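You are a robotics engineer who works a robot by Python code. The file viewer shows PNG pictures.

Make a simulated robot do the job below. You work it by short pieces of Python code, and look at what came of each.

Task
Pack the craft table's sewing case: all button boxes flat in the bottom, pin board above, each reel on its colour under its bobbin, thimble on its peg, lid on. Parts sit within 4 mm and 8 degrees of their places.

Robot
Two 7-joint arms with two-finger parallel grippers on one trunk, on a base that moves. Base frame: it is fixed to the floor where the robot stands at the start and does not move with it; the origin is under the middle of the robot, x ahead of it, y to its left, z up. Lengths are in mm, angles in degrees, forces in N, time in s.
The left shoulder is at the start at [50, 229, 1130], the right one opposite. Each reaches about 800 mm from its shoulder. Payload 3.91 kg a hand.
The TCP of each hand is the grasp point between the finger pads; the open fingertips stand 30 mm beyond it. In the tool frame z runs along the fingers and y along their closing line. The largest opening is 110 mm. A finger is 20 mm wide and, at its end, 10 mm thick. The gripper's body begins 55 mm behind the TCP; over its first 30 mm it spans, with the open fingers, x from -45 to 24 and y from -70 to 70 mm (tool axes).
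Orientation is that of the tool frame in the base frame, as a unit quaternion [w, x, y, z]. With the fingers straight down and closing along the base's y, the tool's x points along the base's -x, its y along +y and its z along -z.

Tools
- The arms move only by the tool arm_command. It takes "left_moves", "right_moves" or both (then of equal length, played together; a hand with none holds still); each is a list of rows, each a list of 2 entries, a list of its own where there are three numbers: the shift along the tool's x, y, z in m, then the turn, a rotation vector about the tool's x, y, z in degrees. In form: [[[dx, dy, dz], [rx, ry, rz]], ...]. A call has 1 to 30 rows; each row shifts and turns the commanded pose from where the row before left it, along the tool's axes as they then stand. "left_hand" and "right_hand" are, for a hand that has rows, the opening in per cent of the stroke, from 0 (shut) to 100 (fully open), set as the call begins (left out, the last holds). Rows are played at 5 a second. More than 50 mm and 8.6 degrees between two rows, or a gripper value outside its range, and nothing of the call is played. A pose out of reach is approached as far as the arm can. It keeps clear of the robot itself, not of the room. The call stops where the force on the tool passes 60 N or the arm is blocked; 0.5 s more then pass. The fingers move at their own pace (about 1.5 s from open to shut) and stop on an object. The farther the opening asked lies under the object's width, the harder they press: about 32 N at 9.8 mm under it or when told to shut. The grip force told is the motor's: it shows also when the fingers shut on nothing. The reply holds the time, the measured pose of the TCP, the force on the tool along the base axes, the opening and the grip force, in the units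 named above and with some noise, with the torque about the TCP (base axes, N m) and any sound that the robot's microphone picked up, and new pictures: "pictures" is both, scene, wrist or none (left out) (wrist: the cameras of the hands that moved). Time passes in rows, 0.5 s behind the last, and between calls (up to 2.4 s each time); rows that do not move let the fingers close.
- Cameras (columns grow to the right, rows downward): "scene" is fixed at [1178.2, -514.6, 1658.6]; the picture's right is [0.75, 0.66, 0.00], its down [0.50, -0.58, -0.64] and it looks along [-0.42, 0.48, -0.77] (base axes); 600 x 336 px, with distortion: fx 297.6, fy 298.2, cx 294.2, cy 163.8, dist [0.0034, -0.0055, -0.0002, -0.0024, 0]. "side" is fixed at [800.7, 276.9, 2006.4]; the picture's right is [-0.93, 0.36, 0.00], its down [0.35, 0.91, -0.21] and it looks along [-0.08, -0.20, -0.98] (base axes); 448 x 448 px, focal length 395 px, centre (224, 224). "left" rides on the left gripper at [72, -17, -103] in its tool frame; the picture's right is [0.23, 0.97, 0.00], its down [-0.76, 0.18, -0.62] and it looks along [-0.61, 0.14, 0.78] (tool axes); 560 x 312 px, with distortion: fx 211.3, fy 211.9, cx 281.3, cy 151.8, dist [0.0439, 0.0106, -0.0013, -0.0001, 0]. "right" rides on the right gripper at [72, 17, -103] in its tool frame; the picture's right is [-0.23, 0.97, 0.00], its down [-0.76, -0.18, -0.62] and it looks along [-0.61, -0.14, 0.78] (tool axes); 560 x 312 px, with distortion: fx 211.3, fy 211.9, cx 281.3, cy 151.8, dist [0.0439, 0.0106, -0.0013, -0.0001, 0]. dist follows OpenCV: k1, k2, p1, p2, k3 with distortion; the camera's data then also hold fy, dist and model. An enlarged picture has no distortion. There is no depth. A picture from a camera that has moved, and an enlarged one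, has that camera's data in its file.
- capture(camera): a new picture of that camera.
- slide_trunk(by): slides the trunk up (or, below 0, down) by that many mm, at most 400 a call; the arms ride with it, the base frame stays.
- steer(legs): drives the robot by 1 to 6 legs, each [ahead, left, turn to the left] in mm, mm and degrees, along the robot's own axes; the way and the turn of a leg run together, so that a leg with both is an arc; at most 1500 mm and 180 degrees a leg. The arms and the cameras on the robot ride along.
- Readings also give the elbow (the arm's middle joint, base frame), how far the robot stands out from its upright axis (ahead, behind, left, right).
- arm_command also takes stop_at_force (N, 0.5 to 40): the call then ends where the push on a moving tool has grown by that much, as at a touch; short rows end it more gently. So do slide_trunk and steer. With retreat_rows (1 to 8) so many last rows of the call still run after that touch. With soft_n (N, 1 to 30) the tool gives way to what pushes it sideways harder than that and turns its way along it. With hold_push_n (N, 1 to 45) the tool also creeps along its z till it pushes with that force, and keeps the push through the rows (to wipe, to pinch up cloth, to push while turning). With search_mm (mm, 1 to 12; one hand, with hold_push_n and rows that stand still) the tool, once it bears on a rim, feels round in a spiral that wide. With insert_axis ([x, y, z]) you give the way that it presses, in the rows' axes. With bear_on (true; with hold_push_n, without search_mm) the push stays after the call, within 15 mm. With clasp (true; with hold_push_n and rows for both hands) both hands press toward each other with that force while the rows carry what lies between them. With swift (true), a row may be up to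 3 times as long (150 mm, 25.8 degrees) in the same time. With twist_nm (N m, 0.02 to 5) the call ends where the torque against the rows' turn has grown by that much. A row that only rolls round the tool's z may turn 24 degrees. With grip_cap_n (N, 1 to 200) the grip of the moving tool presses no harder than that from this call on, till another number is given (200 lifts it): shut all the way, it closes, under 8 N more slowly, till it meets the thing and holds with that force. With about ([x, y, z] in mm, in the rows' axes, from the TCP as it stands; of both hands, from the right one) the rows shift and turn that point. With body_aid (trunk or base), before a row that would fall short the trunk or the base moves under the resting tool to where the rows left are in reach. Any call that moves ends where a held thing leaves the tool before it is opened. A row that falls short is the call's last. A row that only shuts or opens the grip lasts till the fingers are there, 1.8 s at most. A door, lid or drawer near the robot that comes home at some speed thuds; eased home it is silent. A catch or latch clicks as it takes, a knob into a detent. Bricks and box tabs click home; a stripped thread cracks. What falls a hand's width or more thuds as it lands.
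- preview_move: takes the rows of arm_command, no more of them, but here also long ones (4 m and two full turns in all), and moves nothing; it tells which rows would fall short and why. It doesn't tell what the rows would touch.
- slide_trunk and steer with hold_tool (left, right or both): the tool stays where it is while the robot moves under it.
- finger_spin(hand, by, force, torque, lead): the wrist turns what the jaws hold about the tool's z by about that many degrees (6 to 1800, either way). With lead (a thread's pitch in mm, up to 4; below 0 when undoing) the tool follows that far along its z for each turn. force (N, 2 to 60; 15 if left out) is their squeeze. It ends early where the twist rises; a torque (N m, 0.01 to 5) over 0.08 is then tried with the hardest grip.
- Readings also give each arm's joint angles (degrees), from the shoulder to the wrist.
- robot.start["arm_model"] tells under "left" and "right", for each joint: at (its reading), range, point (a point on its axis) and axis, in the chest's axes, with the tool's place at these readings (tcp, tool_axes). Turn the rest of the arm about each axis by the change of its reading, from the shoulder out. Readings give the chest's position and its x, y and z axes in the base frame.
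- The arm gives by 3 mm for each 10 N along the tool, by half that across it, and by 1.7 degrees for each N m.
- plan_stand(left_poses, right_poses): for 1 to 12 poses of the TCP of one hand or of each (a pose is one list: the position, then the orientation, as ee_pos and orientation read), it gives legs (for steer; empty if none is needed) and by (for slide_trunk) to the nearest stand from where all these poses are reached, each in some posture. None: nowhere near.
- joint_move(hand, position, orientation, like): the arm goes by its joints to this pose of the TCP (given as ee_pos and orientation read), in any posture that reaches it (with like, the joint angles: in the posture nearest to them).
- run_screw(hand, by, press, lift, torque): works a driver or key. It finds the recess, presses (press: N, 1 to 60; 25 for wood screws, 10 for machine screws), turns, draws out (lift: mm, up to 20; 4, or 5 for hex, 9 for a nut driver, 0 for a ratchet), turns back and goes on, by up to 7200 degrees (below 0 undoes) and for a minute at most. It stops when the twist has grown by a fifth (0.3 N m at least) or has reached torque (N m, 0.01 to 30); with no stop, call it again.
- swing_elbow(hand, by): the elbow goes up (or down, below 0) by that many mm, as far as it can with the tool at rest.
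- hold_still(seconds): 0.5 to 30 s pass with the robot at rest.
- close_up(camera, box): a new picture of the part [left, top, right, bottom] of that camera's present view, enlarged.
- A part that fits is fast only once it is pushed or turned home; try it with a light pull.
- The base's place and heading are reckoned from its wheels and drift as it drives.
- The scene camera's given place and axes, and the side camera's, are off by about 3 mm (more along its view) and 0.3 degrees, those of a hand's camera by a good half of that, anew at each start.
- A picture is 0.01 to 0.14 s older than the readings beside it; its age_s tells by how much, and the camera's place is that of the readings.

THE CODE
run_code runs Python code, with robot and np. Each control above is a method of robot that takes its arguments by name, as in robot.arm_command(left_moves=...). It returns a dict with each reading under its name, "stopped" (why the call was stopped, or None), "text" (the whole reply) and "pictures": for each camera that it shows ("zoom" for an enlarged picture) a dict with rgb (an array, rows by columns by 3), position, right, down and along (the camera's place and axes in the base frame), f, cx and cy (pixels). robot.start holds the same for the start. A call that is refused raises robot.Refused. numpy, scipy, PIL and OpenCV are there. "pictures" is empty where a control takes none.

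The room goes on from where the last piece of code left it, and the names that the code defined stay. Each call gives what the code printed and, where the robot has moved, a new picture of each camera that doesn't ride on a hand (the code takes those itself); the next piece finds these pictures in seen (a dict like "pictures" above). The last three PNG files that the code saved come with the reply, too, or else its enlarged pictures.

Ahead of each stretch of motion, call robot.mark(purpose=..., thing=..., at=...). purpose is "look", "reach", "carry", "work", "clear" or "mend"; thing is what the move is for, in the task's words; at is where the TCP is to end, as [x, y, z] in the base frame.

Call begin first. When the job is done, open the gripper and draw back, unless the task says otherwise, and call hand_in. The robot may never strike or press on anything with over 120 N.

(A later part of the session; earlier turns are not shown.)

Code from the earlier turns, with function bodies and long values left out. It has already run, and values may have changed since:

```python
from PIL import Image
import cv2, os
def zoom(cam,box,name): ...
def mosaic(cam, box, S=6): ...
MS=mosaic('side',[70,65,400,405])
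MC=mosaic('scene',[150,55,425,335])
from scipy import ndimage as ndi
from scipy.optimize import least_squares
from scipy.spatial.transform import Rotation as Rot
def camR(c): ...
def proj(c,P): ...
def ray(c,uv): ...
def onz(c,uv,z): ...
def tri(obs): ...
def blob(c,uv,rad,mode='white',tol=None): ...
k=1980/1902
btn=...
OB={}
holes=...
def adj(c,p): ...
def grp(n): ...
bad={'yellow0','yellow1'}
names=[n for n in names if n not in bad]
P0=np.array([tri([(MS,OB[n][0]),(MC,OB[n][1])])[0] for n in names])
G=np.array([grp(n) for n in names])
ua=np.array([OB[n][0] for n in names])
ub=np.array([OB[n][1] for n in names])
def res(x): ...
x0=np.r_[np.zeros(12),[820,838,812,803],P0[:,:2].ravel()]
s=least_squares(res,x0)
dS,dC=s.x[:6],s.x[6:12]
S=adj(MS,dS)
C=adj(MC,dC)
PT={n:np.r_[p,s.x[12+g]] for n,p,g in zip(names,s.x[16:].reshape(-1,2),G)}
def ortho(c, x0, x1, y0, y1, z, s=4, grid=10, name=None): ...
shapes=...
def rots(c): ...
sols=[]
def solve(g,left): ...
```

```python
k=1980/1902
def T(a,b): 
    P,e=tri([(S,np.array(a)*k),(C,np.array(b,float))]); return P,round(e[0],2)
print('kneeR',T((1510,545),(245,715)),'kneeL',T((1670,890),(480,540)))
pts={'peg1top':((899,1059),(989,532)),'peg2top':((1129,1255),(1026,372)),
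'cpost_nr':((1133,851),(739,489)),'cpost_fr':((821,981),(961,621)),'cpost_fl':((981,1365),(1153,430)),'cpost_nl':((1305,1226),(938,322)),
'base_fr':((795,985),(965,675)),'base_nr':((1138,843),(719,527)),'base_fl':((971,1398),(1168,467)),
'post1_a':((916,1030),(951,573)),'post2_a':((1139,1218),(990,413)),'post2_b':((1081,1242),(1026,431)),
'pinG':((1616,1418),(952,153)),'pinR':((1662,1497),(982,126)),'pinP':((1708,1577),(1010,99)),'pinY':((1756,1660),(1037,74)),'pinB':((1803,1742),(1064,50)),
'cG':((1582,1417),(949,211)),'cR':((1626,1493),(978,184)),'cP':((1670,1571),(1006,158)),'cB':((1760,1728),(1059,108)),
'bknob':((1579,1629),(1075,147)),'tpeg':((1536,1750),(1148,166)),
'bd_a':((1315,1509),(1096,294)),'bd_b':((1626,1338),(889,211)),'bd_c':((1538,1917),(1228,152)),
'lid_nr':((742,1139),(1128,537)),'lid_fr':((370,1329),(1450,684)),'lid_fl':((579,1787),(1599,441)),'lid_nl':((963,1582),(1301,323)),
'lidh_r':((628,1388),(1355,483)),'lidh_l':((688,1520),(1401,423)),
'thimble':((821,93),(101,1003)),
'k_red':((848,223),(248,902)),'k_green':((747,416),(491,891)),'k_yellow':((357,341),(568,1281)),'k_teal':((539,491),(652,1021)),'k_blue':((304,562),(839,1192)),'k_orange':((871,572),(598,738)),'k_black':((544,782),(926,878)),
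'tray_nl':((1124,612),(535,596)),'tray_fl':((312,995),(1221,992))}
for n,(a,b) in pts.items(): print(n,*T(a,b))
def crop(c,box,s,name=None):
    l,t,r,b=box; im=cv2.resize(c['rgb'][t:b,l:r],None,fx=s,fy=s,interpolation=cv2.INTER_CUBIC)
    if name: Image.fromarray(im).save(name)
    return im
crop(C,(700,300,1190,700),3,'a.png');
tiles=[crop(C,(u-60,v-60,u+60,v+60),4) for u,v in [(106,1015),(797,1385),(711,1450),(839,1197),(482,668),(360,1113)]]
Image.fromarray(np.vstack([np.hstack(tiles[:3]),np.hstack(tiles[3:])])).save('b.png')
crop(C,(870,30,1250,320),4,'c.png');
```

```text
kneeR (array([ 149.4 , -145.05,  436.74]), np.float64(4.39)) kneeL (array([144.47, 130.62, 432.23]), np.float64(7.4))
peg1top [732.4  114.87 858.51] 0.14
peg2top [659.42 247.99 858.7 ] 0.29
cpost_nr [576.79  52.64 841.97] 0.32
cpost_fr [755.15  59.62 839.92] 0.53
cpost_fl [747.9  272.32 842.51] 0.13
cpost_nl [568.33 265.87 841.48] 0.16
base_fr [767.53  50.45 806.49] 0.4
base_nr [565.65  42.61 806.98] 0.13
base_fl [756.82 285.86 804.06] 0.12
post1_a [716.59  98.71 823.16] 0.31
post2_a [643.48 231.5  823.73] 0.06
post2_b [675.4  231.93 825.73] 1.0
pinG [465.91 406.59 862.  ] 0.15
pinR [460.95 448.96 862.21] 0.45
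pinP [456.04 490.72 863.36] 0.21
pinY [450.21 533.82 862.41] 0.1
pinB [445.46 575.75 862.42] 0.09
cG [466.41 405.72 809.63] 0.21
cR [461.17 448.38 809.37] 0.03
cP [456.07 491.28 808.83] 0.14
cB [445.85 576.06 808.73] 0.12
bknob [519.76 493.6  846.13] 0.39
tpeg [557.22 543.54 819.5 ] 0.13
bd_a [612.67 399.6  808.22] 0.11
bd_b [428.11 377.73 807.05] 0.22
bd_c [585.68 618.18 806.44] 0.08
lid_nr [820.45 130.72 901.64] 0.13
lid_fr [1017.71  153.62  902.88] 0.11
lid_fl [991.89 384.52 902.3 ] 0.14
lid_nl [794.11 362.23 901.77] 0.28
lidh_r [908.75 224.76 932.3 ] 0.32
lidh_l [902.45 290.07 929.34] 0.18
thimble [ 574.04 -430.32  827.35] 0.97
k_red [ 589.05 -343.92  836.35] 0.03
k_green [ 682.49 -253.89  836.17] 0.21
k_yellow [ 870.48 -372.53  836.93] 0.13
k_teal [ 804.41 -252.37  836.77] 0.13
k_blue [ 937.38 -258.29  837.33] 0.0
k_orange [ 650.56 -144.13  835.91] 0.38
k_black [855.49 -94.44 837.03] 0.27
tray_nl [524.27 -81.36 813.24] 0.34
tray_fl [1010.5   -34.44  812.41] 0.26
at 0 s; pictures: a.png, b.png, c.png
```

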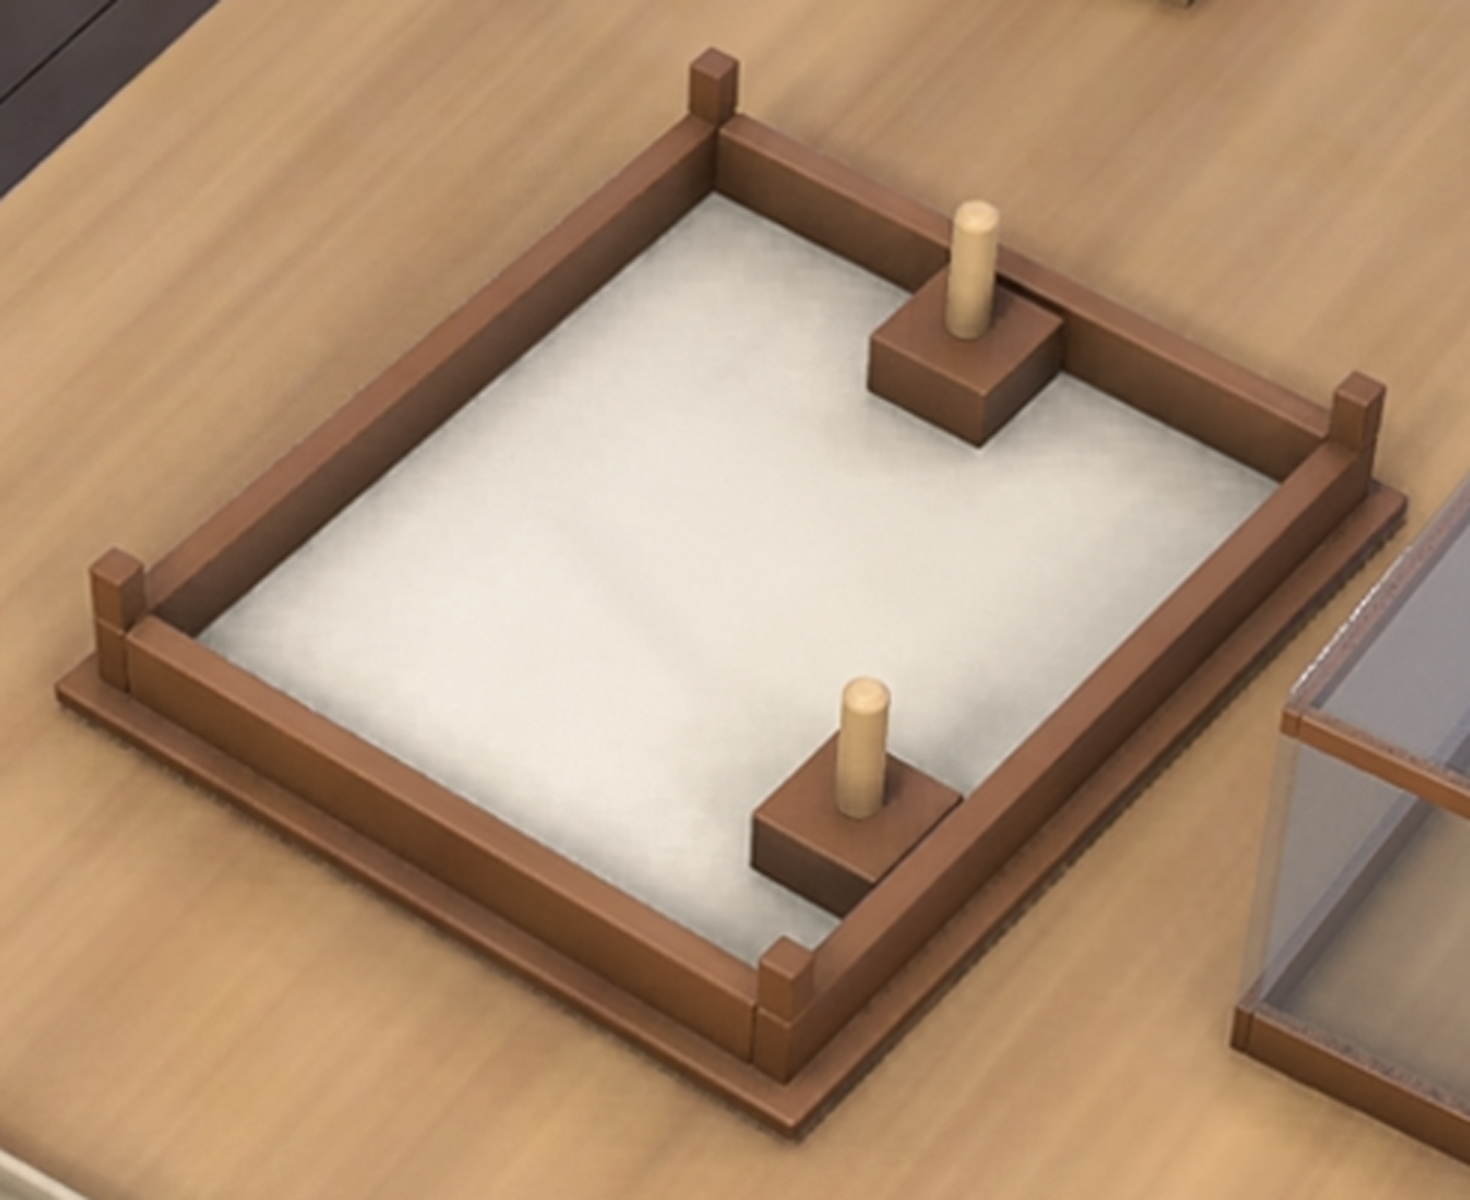

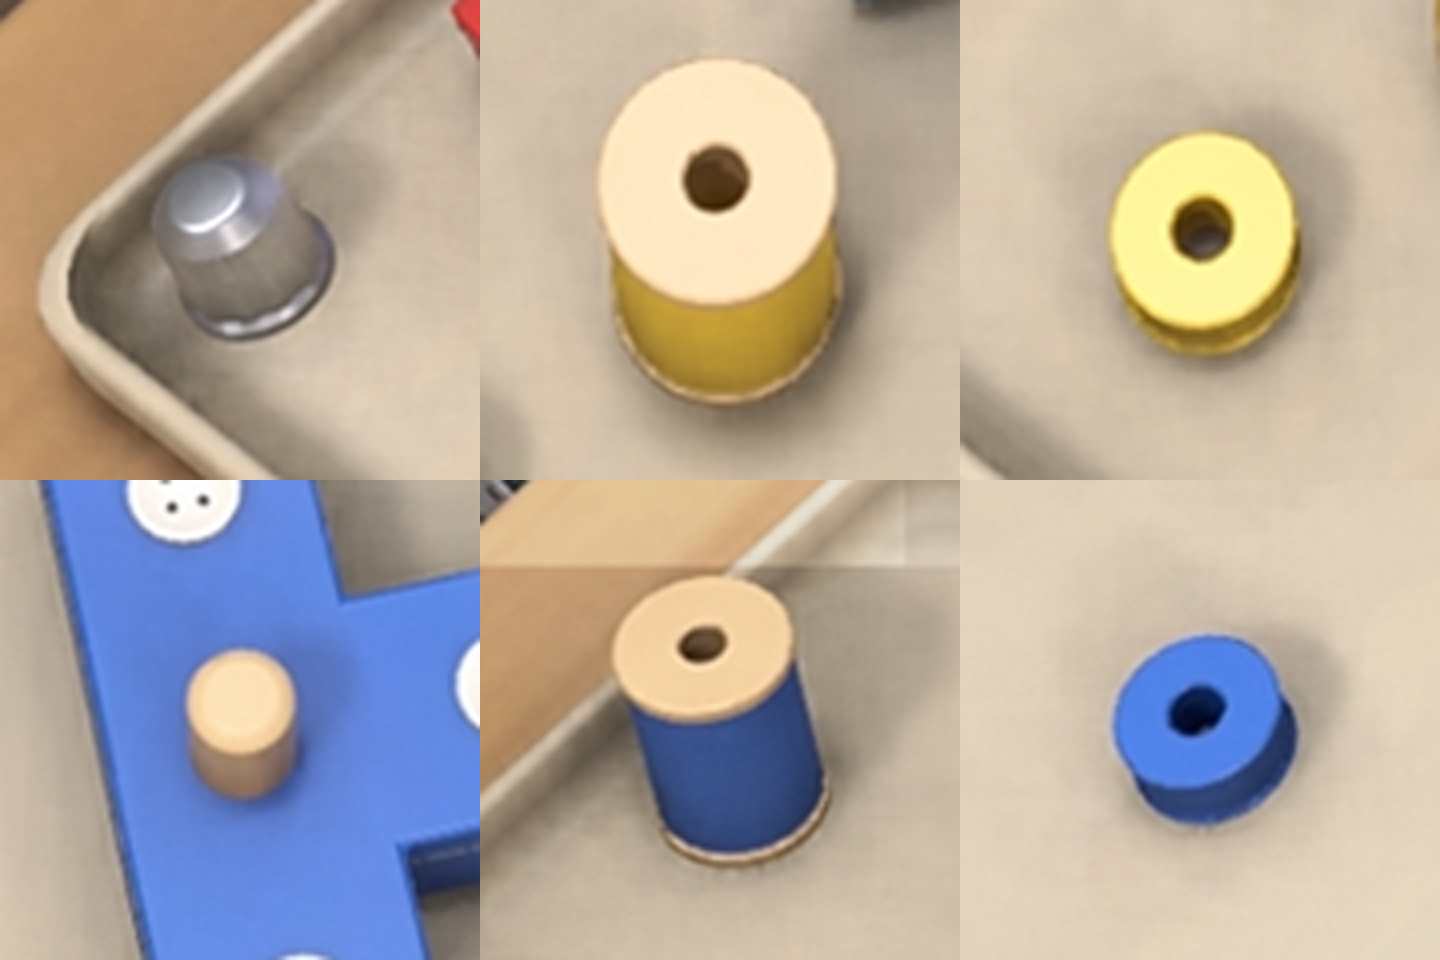

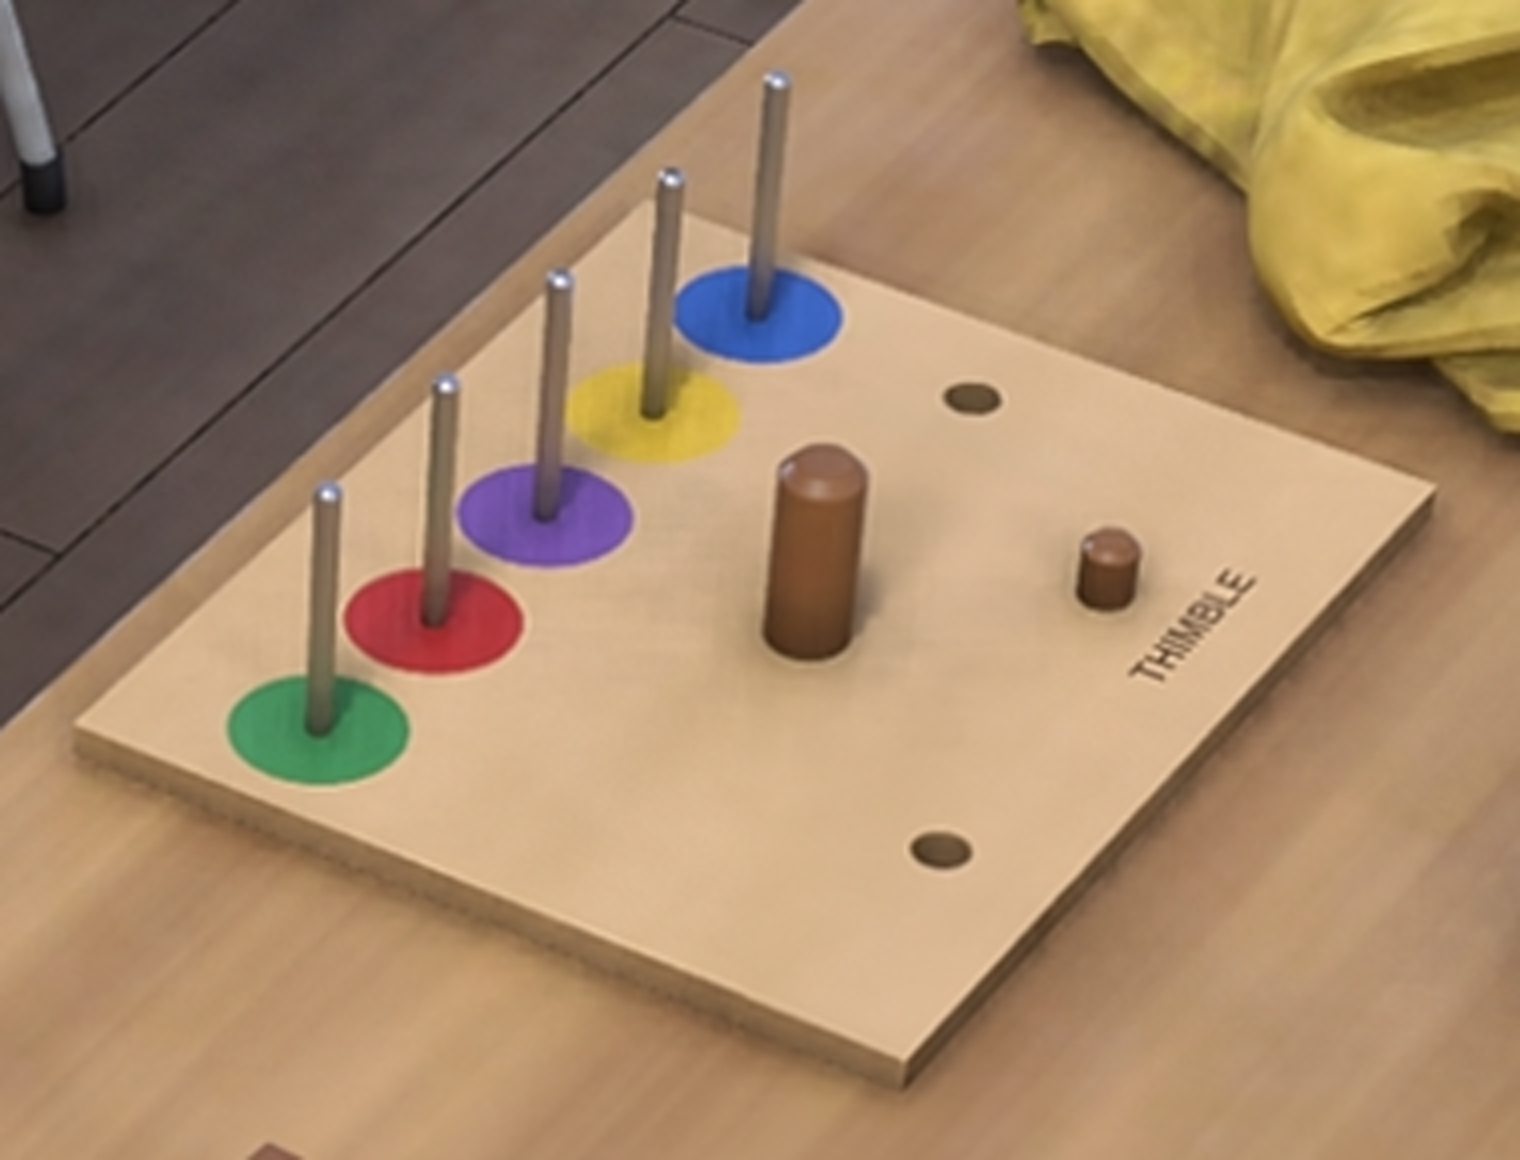

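```python
r=robot.capture(camera='right')['pictures']['right']; l=robot.capture(camera='left')['pictures']['left']
Image.fromarray(cv2.resize(np.vstack([l['rgb'],r['rgb']]),None,fx=2,fy=2,interpolation=cv2.INTER_CUBIC)).save('a.png')
zoom('scene',[120,40,260,200],'c_legs'); zoom('side',[300,0,448,148],'s_hand')
```

```text
c_legs (332, 600, 3) {'position': array([1178.2, -514.6, 1658.6]), 'right': array([0.75, 0.66, 0.  ]), 'down': array([ 0.5 , -0.58, -0.64]), 'along': array([-0.42,  0.48, -0.77]), 'f': 619.5, 'cx': 515.7, 'cy': 256.7, 'age_s': 0.107}
s_hand (448, 448, 3) {'position': array([ 800.7,  276.9, 2006.4]), 'right': array([-0.93,  0.36,  0.  ]), 'down': array([ 0.35,  0.91, -0.21]), 'along': array([-0.08, -0.2 , -0.98]), 'f': 1194.3, 'cx': -230.1, 'cy': 678.1, 'age_s': 0.122}
at 0 s; pictures: a.png, c_legs.png, s_hand.png
```

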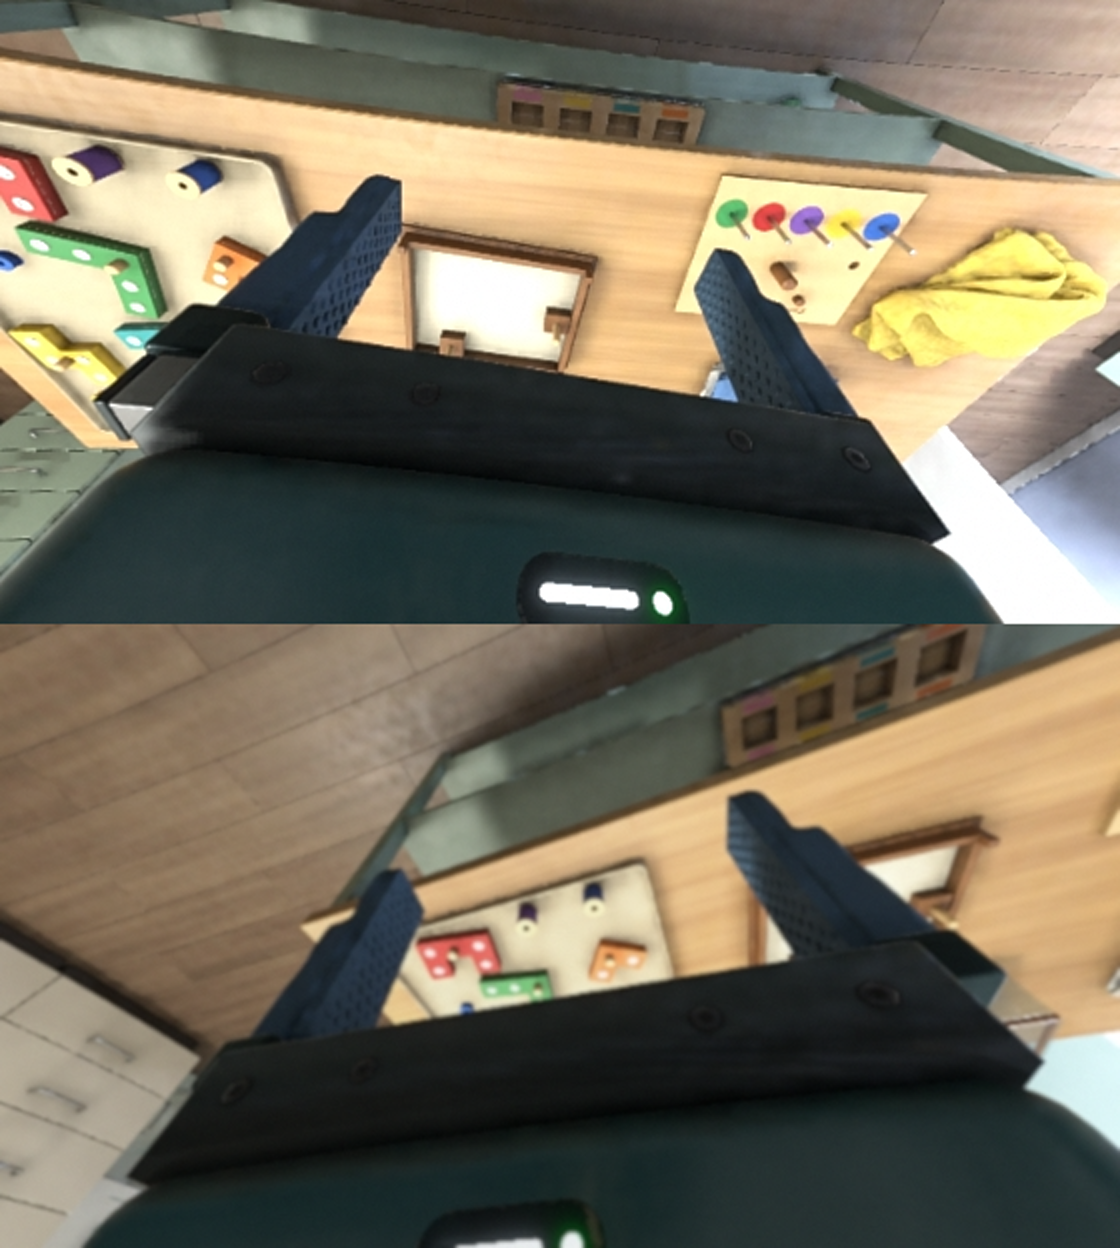

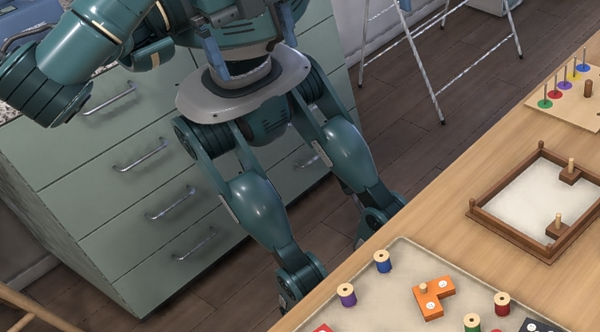

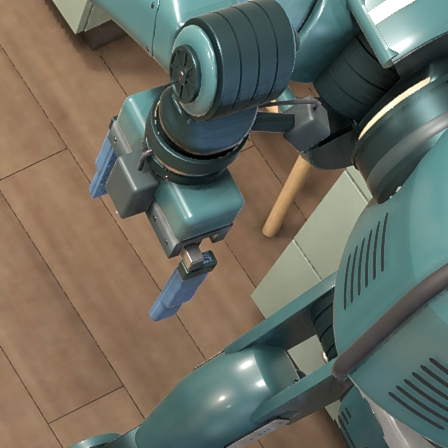

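```python
AM=robot.start['arm_model']
def fk(hand,q,full=False):
    m=AM[hand]; R=np.eye(3); t=np.zeros(3); pts=[]; axs=[]
    for i in range(7):
        a=np.array(m['axis'][i],float); a/=np.linalg.norm(a); p=np.array(m['point'][i],float)
        pts.append(R@p+t); axs.append(R@a)
        Ri=Rot.from_rotvec(a*np.radians(q[i]-m['at'][i])).as_matrix()
        t=R@(p-Ri@p)+t; R=R@Ri
    P=R@np.array(m['tcp'])+t; Rt=R@np.array(m['tool_axes']).T
    return (P,Rt,np.array(pts),np.array(axs)) if full else (P,Rt)
def Rtool(yaw,tilt=0):
    # yaw about base z from the start pose; tilt>0 points the fingers forward (away from the camera side)
    R0=np.array([[-1,0,0],[0,1,0],[0,0,-1.]])
    return Rot.from_euler('z',yaw,degrees=True).as_matrix()@Rot.from_euler('y',-tilt,degrees=True).as_matrix()@R0
def quat(R):
    q=Rot.from_matrix(R).as_quat(); return [float(q[3]),float(q[0]),float(q[1]),float(q[2])]
def q2R(q): return Rot.from_quat([q[1],q[2],q[3],q[0]]).as_matrix()
def ik(hand,P,R,q0=None,it=60):
    m=AM[hand]; lo,hi=np.array(m['range']).T; q=np.clip(np.array(m['at'] if q0 is None else q0,float),lo+1,hi-1)
    for _ in range(it):
        p,r,pts,ax=fk(hand,q,True)
        e=np.r_[P-p,200*Rot.from_matrix(R@r.T).as_rotvec()]
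        if np.linalg.norm(e)<0.05: break
        J=np.r_[np.cross(ax,p-pts).T,200*ax.T]
        n=np.linalg.norm(e); 
        if n>80: e=e*80/n
        dq=np.degrees(J.T@np.linalg.solve(J@J.T+200*np.eye(6),e))
        q=np.clip(q+dq,lo,hi)
    p,r=fk(hand,q); return q,np.linalg.norm(np.r_[P-p,200*Rot.from_matrix(R@r.T).as_rotvec()])
print(Rtool(0,20)[:,2])
for h in ['left','right']:
    p,r,pts,ax=fk(h,AM[h]['at'],True); print(np.linalg.norm(pts[3]-pts[1]),np.linalg.norm(pts[5]-pts[3]))
    for e in [2,10,20,30,40,60]:
        q=list(AM[h]['at']); q[3]=e; p,r,pts,ax=fk(h,q,True); print(e,round(np.linalg.norm(pts[5]-pts[1]),1),end='; ')
    print()
def pose(P,yaw,tilt=0): return [float(x) for x in P]+quat(Rtool(yaw,tilt))
for tl in [0,15,30]:
    r=robot.plan_stand(right_poses=[pose((979,-334,850),0,tl),pose((960,-89,835),15,tl),pose((611,250,900),40,tl),pose((730,240,850),40,0),pose((574,-430,845),0,0)])
    print(tl,r['text'])
r=robot.plan_stand(left_poses=[pose((905,257,945),0,0),pose((520,494,860),0,0),pose((662,163,1030),0,0)]);print(r['text'])
# shelf front from the hand cameras
L=robot.start['pictures']['left']; Rr=robot.start['pictures']['right']
def und(c,uv):
    K=np.array([[c['f'],0,c['cx']-.5],[0,c['fy'],c['cy']-.5],[0,0,1]])
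    p=cv2.undistortPoints(np.array([[uv]],float),K,np.array(c['dist']))[0,0]
    return np.array([p[0]*c['f']+c['cx']-.5,p[1]*c['fy']+c['cy']-.5])
print('shelf box',tri([(L,und(L,(497/2,84/2))),(Rr,und(Rr,(723/2,(706-624)/2)))]))
print('blue reel',tri([(L,und(L,(186/2,184/2))),(Rr,und(Rr,(594/2,(905-624)/2)))]))
```

```text
[ 0.34  0.   -0.94]
310.68817164481817 300.69178572086065
2 610.7; 10 611.2; 20 607.8; 30 599.6; 40 587.0; 60 548.4; 
310.6433324570157 300.6929663294438
2 610.6; 10 611.2; 20 607.7; 30 599.6; 40 586.9; 60 548.3; 
0 legs: None
by: None
15 legs: [[150.0, -225.0, 0.0], [0.0, 0.0, 90.0]]
by: -100.0
30 legs: [[150.0, 0.0, 0.0], [0.0, 0.0, 60.0]]
by: -100.0
legs: [[150.0, 0.0, 0.0], [0.0, 0.0, -60.0]]
by: 0.0
shelf box (array([472.24, 105.93, 474.1 ]), array([5.39, 5.39]))
blue reel (array([ 556.95, -146.96,  833.2 ]), array([1.82, 1.82]))
at 0 s; pictures: scene, side
```

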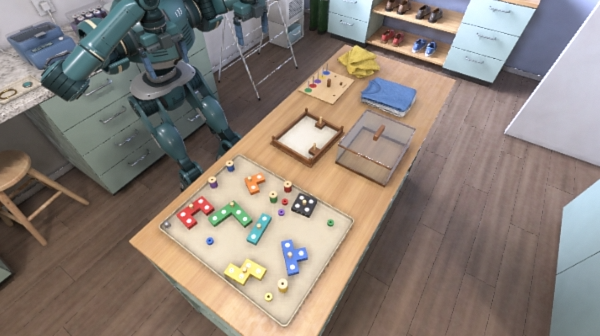

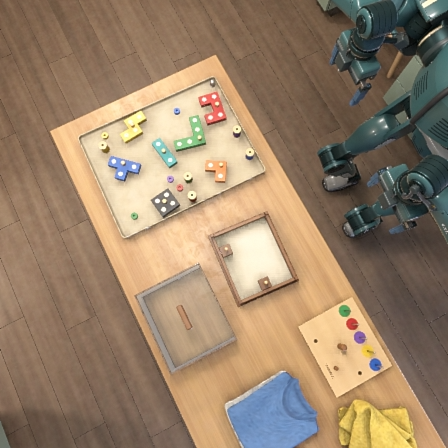

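```python
def ony(c,uv,y):
    d=ray(c,uv); t=(y-c['position'][1])/d[...,1]
    return c['position']+d*t[...,None]
MR=mosaic('scene',[110,0,260,200]); MR2=mosaic('side',[300,20,448,260])
MR=adj(MR,dC); MR2=adj(MR2,dS)
def drawpts(c,im,P,col=(255,0,0),txt=None,s=1,off=(0,0)):
    for i,p in enumerate(np.atleast_2d(P)):
        u=(proj(c,p)-off+.5)*s-.5; cv2.circle(im,(int(round(u[0])),int(round(u[1]))),2,col,-1)
        if txt: cv2.putText(im,txt[i],(int(u[0])+3,int(u[1])-3),0,0.4,col,1)
a=MR['rgb'].copy(); b=MR2['rgb'].copy()
for z in range(600,1250,100):
    P=[(x,0,z) for x in (50,100,150)]
    drawpts(MR,a,P,(255,255,0),['%d,%d'%(p[0],p[2]) for p in P]); drawpts(MR2,b,P,(255,255,0),['%d,%d'%(p[0],p[2]) for p in P])
Image.fromarray(a).save('a.png'); Image.fromarray(b).save('b.png')
```

```text
8 tiles (1200, 900, 3)
12 tiles (1440, 888, 3)
at 0 s; pictures: a.png, b.png
```

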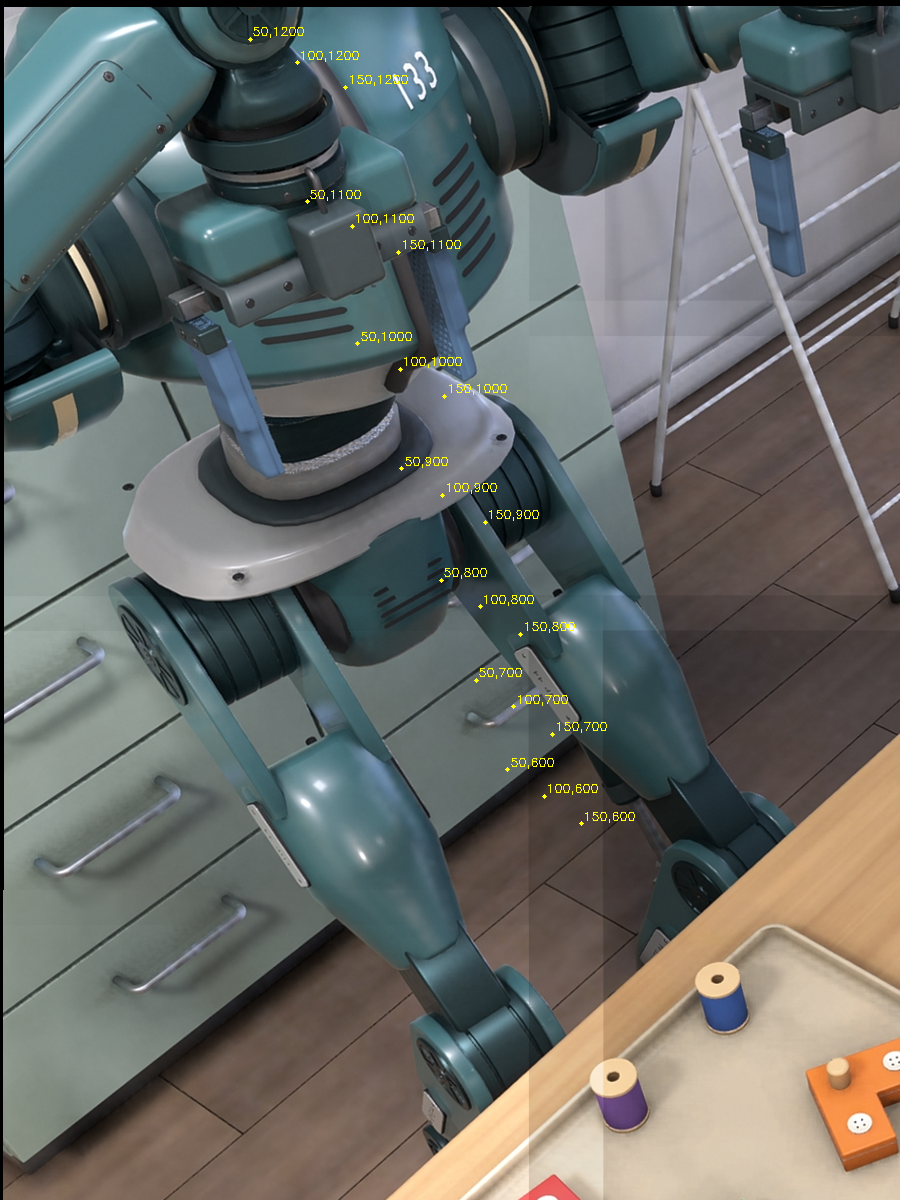

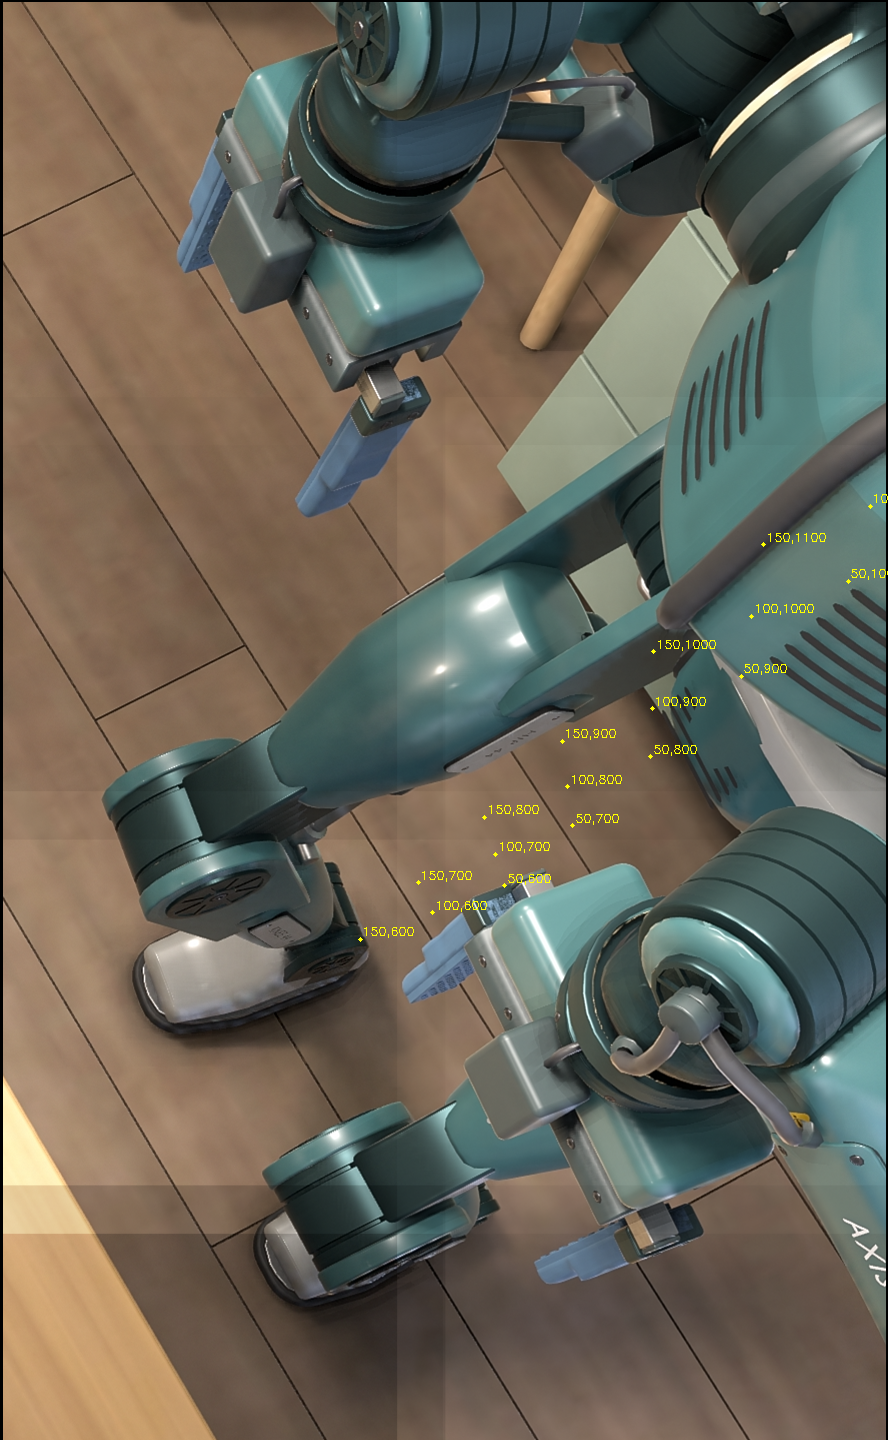

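```python
print('knee outer',ony(MR,(437,1062),-178),'knee inner',ony(MR2,(210,893),-82),'L knee inner',ony(MR,(693,888),82))
print('hip outer',ony(MR,(150,655),-205),'ankle inner',ony(MR2,(330,965),-85))
print('knee front',ony(MR2,(143,893),-90))
targets={'redK':(589,-344,855),'yelK':(870,-373,855),'bluK':(937,-258,855),'blkK':(855,-94,855),'Yreel':(979,-334,850),'Ybob':(967,-378,837),'Gbob':(960,-89,837),'thimble':(574,-430,845),'Breel':(552,-148,850),
'greenP':(730,183,857),'orangeP':(695,215,857),'pinB':(608,249,890)}
def reachd(hand,base,head,dz,P,tilt=0):
    sh=np.array([base[0],base[1],1130+dz])+Rot.from_euler('z',head,degrees=True).apply([50,229 if hand=='left' else -229,0])
    d=np.array(P)-sh; yaw=np.degrees(np.arctan2(d[1],d[0]))
    w=np.array(P)-190*Rtool(yaw,tilt)[:,2]
    return np.linalg.norm(w-sh)
for base,head,dz in [((225,-20),7,0),((275,-20),7,60),((300,-20),7,90),((300,-40),12,90),((320,-20),7,110)]:
    print(base,head,dz,{n:int(reachd('right',base,head,dz,P)) for n,P in targets.items()},'lid',int(reachd('left',base,head,dz,(905,257,940))),'board',int(reachd('left',base,head,dz,(520,494,850))))
    print('   tilt15',{n:int(reachd('right',base,head,dz,targets[n],15)) for n in ['Yreel','Ybob','Gbob','bluK']})
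print(robot.preview_move(right_moves=[[[-0.2,0,0.2],[0,0,0]]]))
```

```text
knee outer [ 105.57 -178.    409.97] knee inner [188.79 -82.   511.12] L knee inner [158.94  82.   460.33]
hip outer [   0.41 -205.    827.67] ankle inner [-45.5  -85.   105.68]
knee front [242.47 -90.   542.22]
(225, -20) 7 0 {'redK': 315, 'yelK': 588, 'bluK': 640, 'blkK': 578, 'Yreel': 688, 'Ybob': 686, 'Gbob': 682, 'thimble': 344, 'Breel': 281, 'greenP': 607, 'orangeP': 607, 'pinB': 579} lid 659 board 401
   tilt15 {'Yreel': 640, 'Ybob': 638, 'Gbob': 635, 'bluK': 592}
(275, -20) 7 60 {'redK': 295, 'yelK': 553, 'bluK': 602, 'blkK': 543, 'Yreel': 650, 'Ybob': 650, 'Gbob': 647, 'thimble': 329, 'Breel': 266, 'greenP': 585, 'orangeP': 588, 'pinB': 563} lid 612 board 388
   tilt15 {'Yreel': 604, 'Ybob': 604, 'Gbob': 601, 'bluK': 556}
(300, -20) 7 90 {'redK': 293, 'yelK': 538, 'bluK': 586, 'blkK': 529, 'Yreel': 634, 'Ybob': 635, 'Gbob': 632, 'thimble': 329, 'Breel': 267, 'greenP': 578, 'orangeP': 582, 'pinB': 559} lid 591 board 387
   tilt15 {'Yreel': 589, 'Ybob': 590, 'Gbob': 587, 'bluK': 541}
(300, -40) 12 90 {'redK': 275, 'yelK': 518, 'bluK': 568, 'blkK': 516, 'Yreel': 614, 'Ybob': 614, 'Gbob': 617, 'thimble': 311, 'Breel': 260, 'greenP': 575, 'orangeP': 581, 'pinB': 562} lid 613 board 412
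   tilt15 {'Yreel': 570, 'Ybob': 570, 'Gbob': 573, 'bluK': 523}
(320, -20) 7 110 {'redK': 291, 'yelK': 527, 'bluK': 573, 'blkK': 518, 'Yreel': 621, 'Ybob': 623, 'Gbob': 620, 'thimble': 329, 'Breel': 269, 'greenP': 572, 'orangeP': 577, 'pinB': 556} lid 575 board 387
   tilt15 {'Yreel': 577, 'Ybob': 579, 'Gbob': 576, 'bluK': 530}
{'stopped': None, 'text': 'every row is in reach', 'every row is in reach': '', 'pictures': {}}
at 0 s; pictures: scene, side
```

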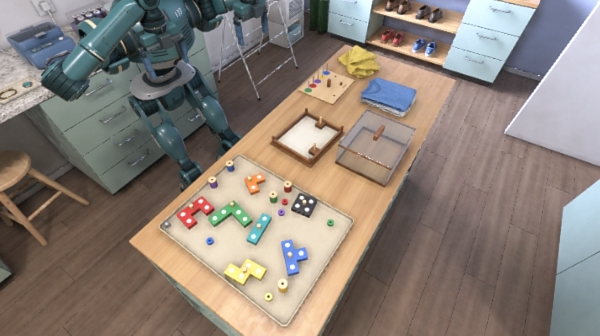

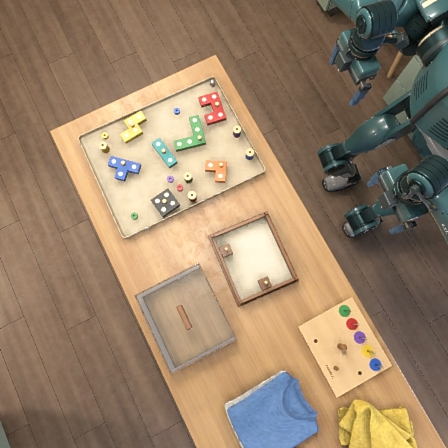

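```python
def hmosaic(cam, box, S=4, verbose=False):
    # undistorted mosaic from a hand camera; the pose is the mean of all tiles' poses
    W,H=560,312; tw,th=W/S,H/S; l,t,r,b=box
    nx=max(1,int(np.ceil((r-l-tw)/(tw*0.9)))+1); ny=max(1,int(np.ceil((b-t-th)/(th*0.9)))+1)
    ps=[]
    for y in np.linspace(t,max(t,b-th),ny):
        for x in np.linspace(l,max(l,r-tw),nx):
            ps.append(robot.close_up(camera=cam,box=[float(x),float(y),float(x+tw),float(y+th)])['pictures']['zoom'])
    f=ps[0]['f']; x0=min(-p['cx']*f/p['f'] for p in ps); y0=min(-p['cy']*f/p['f'] for p in ps)
    x1=max((p['rgb'].shape[1]-p['cx'])*f/p['f'] for p in ps); y1=max((p['rgb'].shape[0]-p['cy'])*f/p['f'] for p in ps)
    out=np.zeros((int(y1-y0),int(x1-x0),3),np.float32); wt=np.zeros(out.shape[:2],np.float32)
    for p in ps:
        s=f/p['f']; M=np.array([[s,0,-x0-s*p['cx']+.5*s-.5],[0,s,-y0-s*p['cy']+.5*s-.5]])
        im=cv2.warpAffine(p['rgb'].astype(np.float32),M,(out.shape[1],out.shape[0]),flags=cv2.INTER_CUBIC,borderMode=cv2.BORDER_REPLICATE)
        m=np.zeros(p['rgb'].shape[:2],np.uint8); m[1:-1,1:-1]=1; m=cv2.distanceTransform(m,cv2.DIST_L1,3).clip(0,30).astype(np.float32)
        w=cv2.warpAffine(m,M,(out.shape[1],out.shape[0])); out+=im*w[...,None]; wt+=w
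    out=(out/np.maximum(wt,1e-6)[...,None]).clip(0,255).astype(np.uint8)
    d={k:np.mean([p[k] for p in ps],0) for k in ['position','right','down','along']}; d.update(f=f,cx=-x0,cy=-y0,rgb=out)
    if verbose: print(len(ps),'tiles',out.shape,np.std([p['position'] for p in ps],0),[ (p['f'],p['rgb'].shape) for p in ps[:2]])
    return d
HR0=hmosaic('right',[110,60,480,210],4,True); HL0=hmosaic('left',[90,60,460,210],4,True)
def finger_edges(gap,z0=30,z1=12):
    E=[]
    for s in (-1,1):
        yi=s*gap/2; yo=s*(gap/2+10)
        c=[(-10,yi),(10,yi),(10,yo),(-10,yo)]
        for i in range(4):
            E.append(((*c[i],z0),(*c[(i+1)%4],z0))); E.append(((*c[i],z0),(*c[i],z1)))
    return np.array(E,float)
def drawE(c,im,E,col=(255,255,0),s=1,off=(0,0)):
    for a,b in E:
        u=((proj(c,np.array([a,b]))-off+.5)*s-.5)*16
        if np.abs(u).max()<1e6: cv2.line(im,tuple(int(round(x)) for x in u[0]),tuple(int(round(x)) for x in u[1]),col,1,cv2.LINE_AA,4)
def gam(im,g=0.6): return (255*(im/255.)**g).astype(np.uint8)
ims=[]
for H,h in [(HR0,'right'),(HL0,'left')]:
    P=np.array(robot.start[h+'_ee_pos']); R=q2R(robot.start[h+'_orientation'])
    im=gam(H['rgb']); drawE(H,im,finger_edges(110)@R.T+P); ims.append(im[:590,:1440])
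    print((H['position']-P)@R, camR(H)@R)
Image.fromarray(np.vstack(ims)).save('a.png')
print(robot.start['right_orientation'],robot.start['right_ee_pos'])
```

```text
9 tiles (599, 1460, 3) [0. 0. 0.] [(852.1, (312, 560, 3)), (850.1, (312, 560, 3))]
9 tiles (600, 1461, 3) [0. 0. 0.] [(852.1, (312, 560, 3)), (850.1, (312, 560, 3))]
[  74.88   16.56 -103.92] [[-0.23  0.97  0.  ]
 [-0.76 -0.18 -0.62]
 [-0.61 -0.14  0.78]]
[  72.8  -18.7 -101.7] [[ 0.23  0.97  0.  ]
 [-0.76  0.18 -0.62]
 [-0.61  0.14  0.78]]
[-0.001, -0.001, 1.0, 0.001] [326.2, -132.8, 1151.5]
at 0 s; pictures: a.png
```

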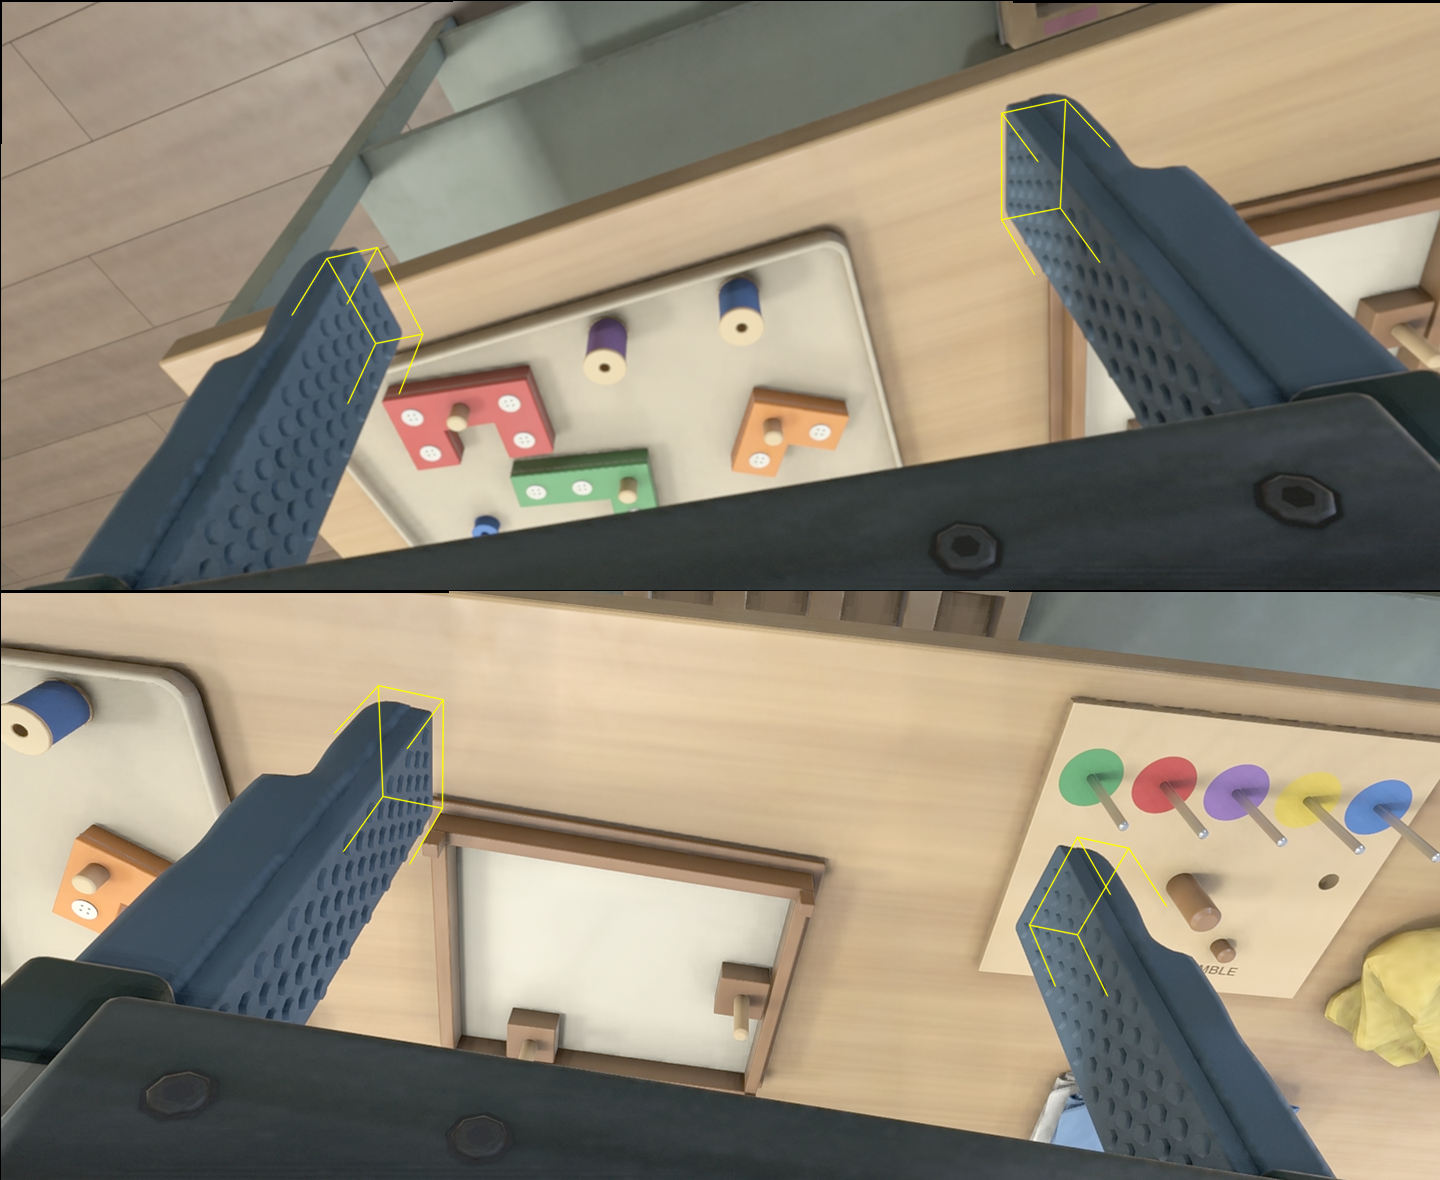

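```python
def gridcrop(c,uv,r,s,E=None,g=1.0,step=10):
    u,v=int(uv[0]),int(uv[1]); l,t=u-r,v-r
    src=cv2.copyMakeBorder(c['rgb'],200,200,200,200,cv2.BORDER_CONSTANT)[t+200:t+200+2*r,l+200:l+200+2*r]
    im=gam(cv2.resize(src,None,fx=s,fy=s,interpolation=cv2.INTER_CUBIC),g)
    if E is not None: drawE(c,im,E,(255,255,0),s,(l,t))
    if step:
      for x in range((l//step+1)*step,l+2*r,step):
        X=int((x-l+.5)*s); cv2.line(im,(X,0),(X,6),(255,0,0),1); 
        if x%(2*step)==0: cv2.putText(im,str(x),(X-12,17),0,0.35,(255,0,0),1)
      for y in range((t//step+1)*step,t+2*r,step):
        Y=int((y-t+.5)*s); cv2.line(im,(0,Y),(6,Y),(255,0,0),1)
        if y%(2*step)==0: cv2.putText(im,str(y),(8,Y+4),0,0.35,(255,0,0),1)
    return im
def sheet(tiles,n,name):
    while len(tiles)%n: tiles.append(np.zeros_like(tiles[0]))
    Image.fromarray(np.vstack([np.hstack(tiles[i:i+n]) for i in range(0,len(tiles),n)])).save(name)
tiles=[]
for H,h in [(HR0,'right'),(HL0,'left')]:
    P=np.array(robot.start[h+'_ee_pos']); R=q2R(robot.start[h+'_orientation'])
    for s in (-1,1):
        tiles.append(gridcrop(H,proj(H,P+R@[0,s*57,27]),90,4,None,0.55))
sheet(tiles,2,'a.png')
tiles=[]
for c in (MR,MR2):
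  for h in ['right','left']:
    P=np.array(robot.start[h+'_ee_pos']); R=q2R(robot.start[h+'_orientation'])
    for s in (-1,1):
        uv=proj(c,P+R@[0,s*60,22])
        if 0<uv[0]<c['rgb'].shape[1]: tiles.append(gridcrop(c,uv,45,5,finger_edges(110)@R.T+P,0.8))
sheet(tiles,4,'b.png')
```

```text
at 0 s; pictures: a.png, b.png
```

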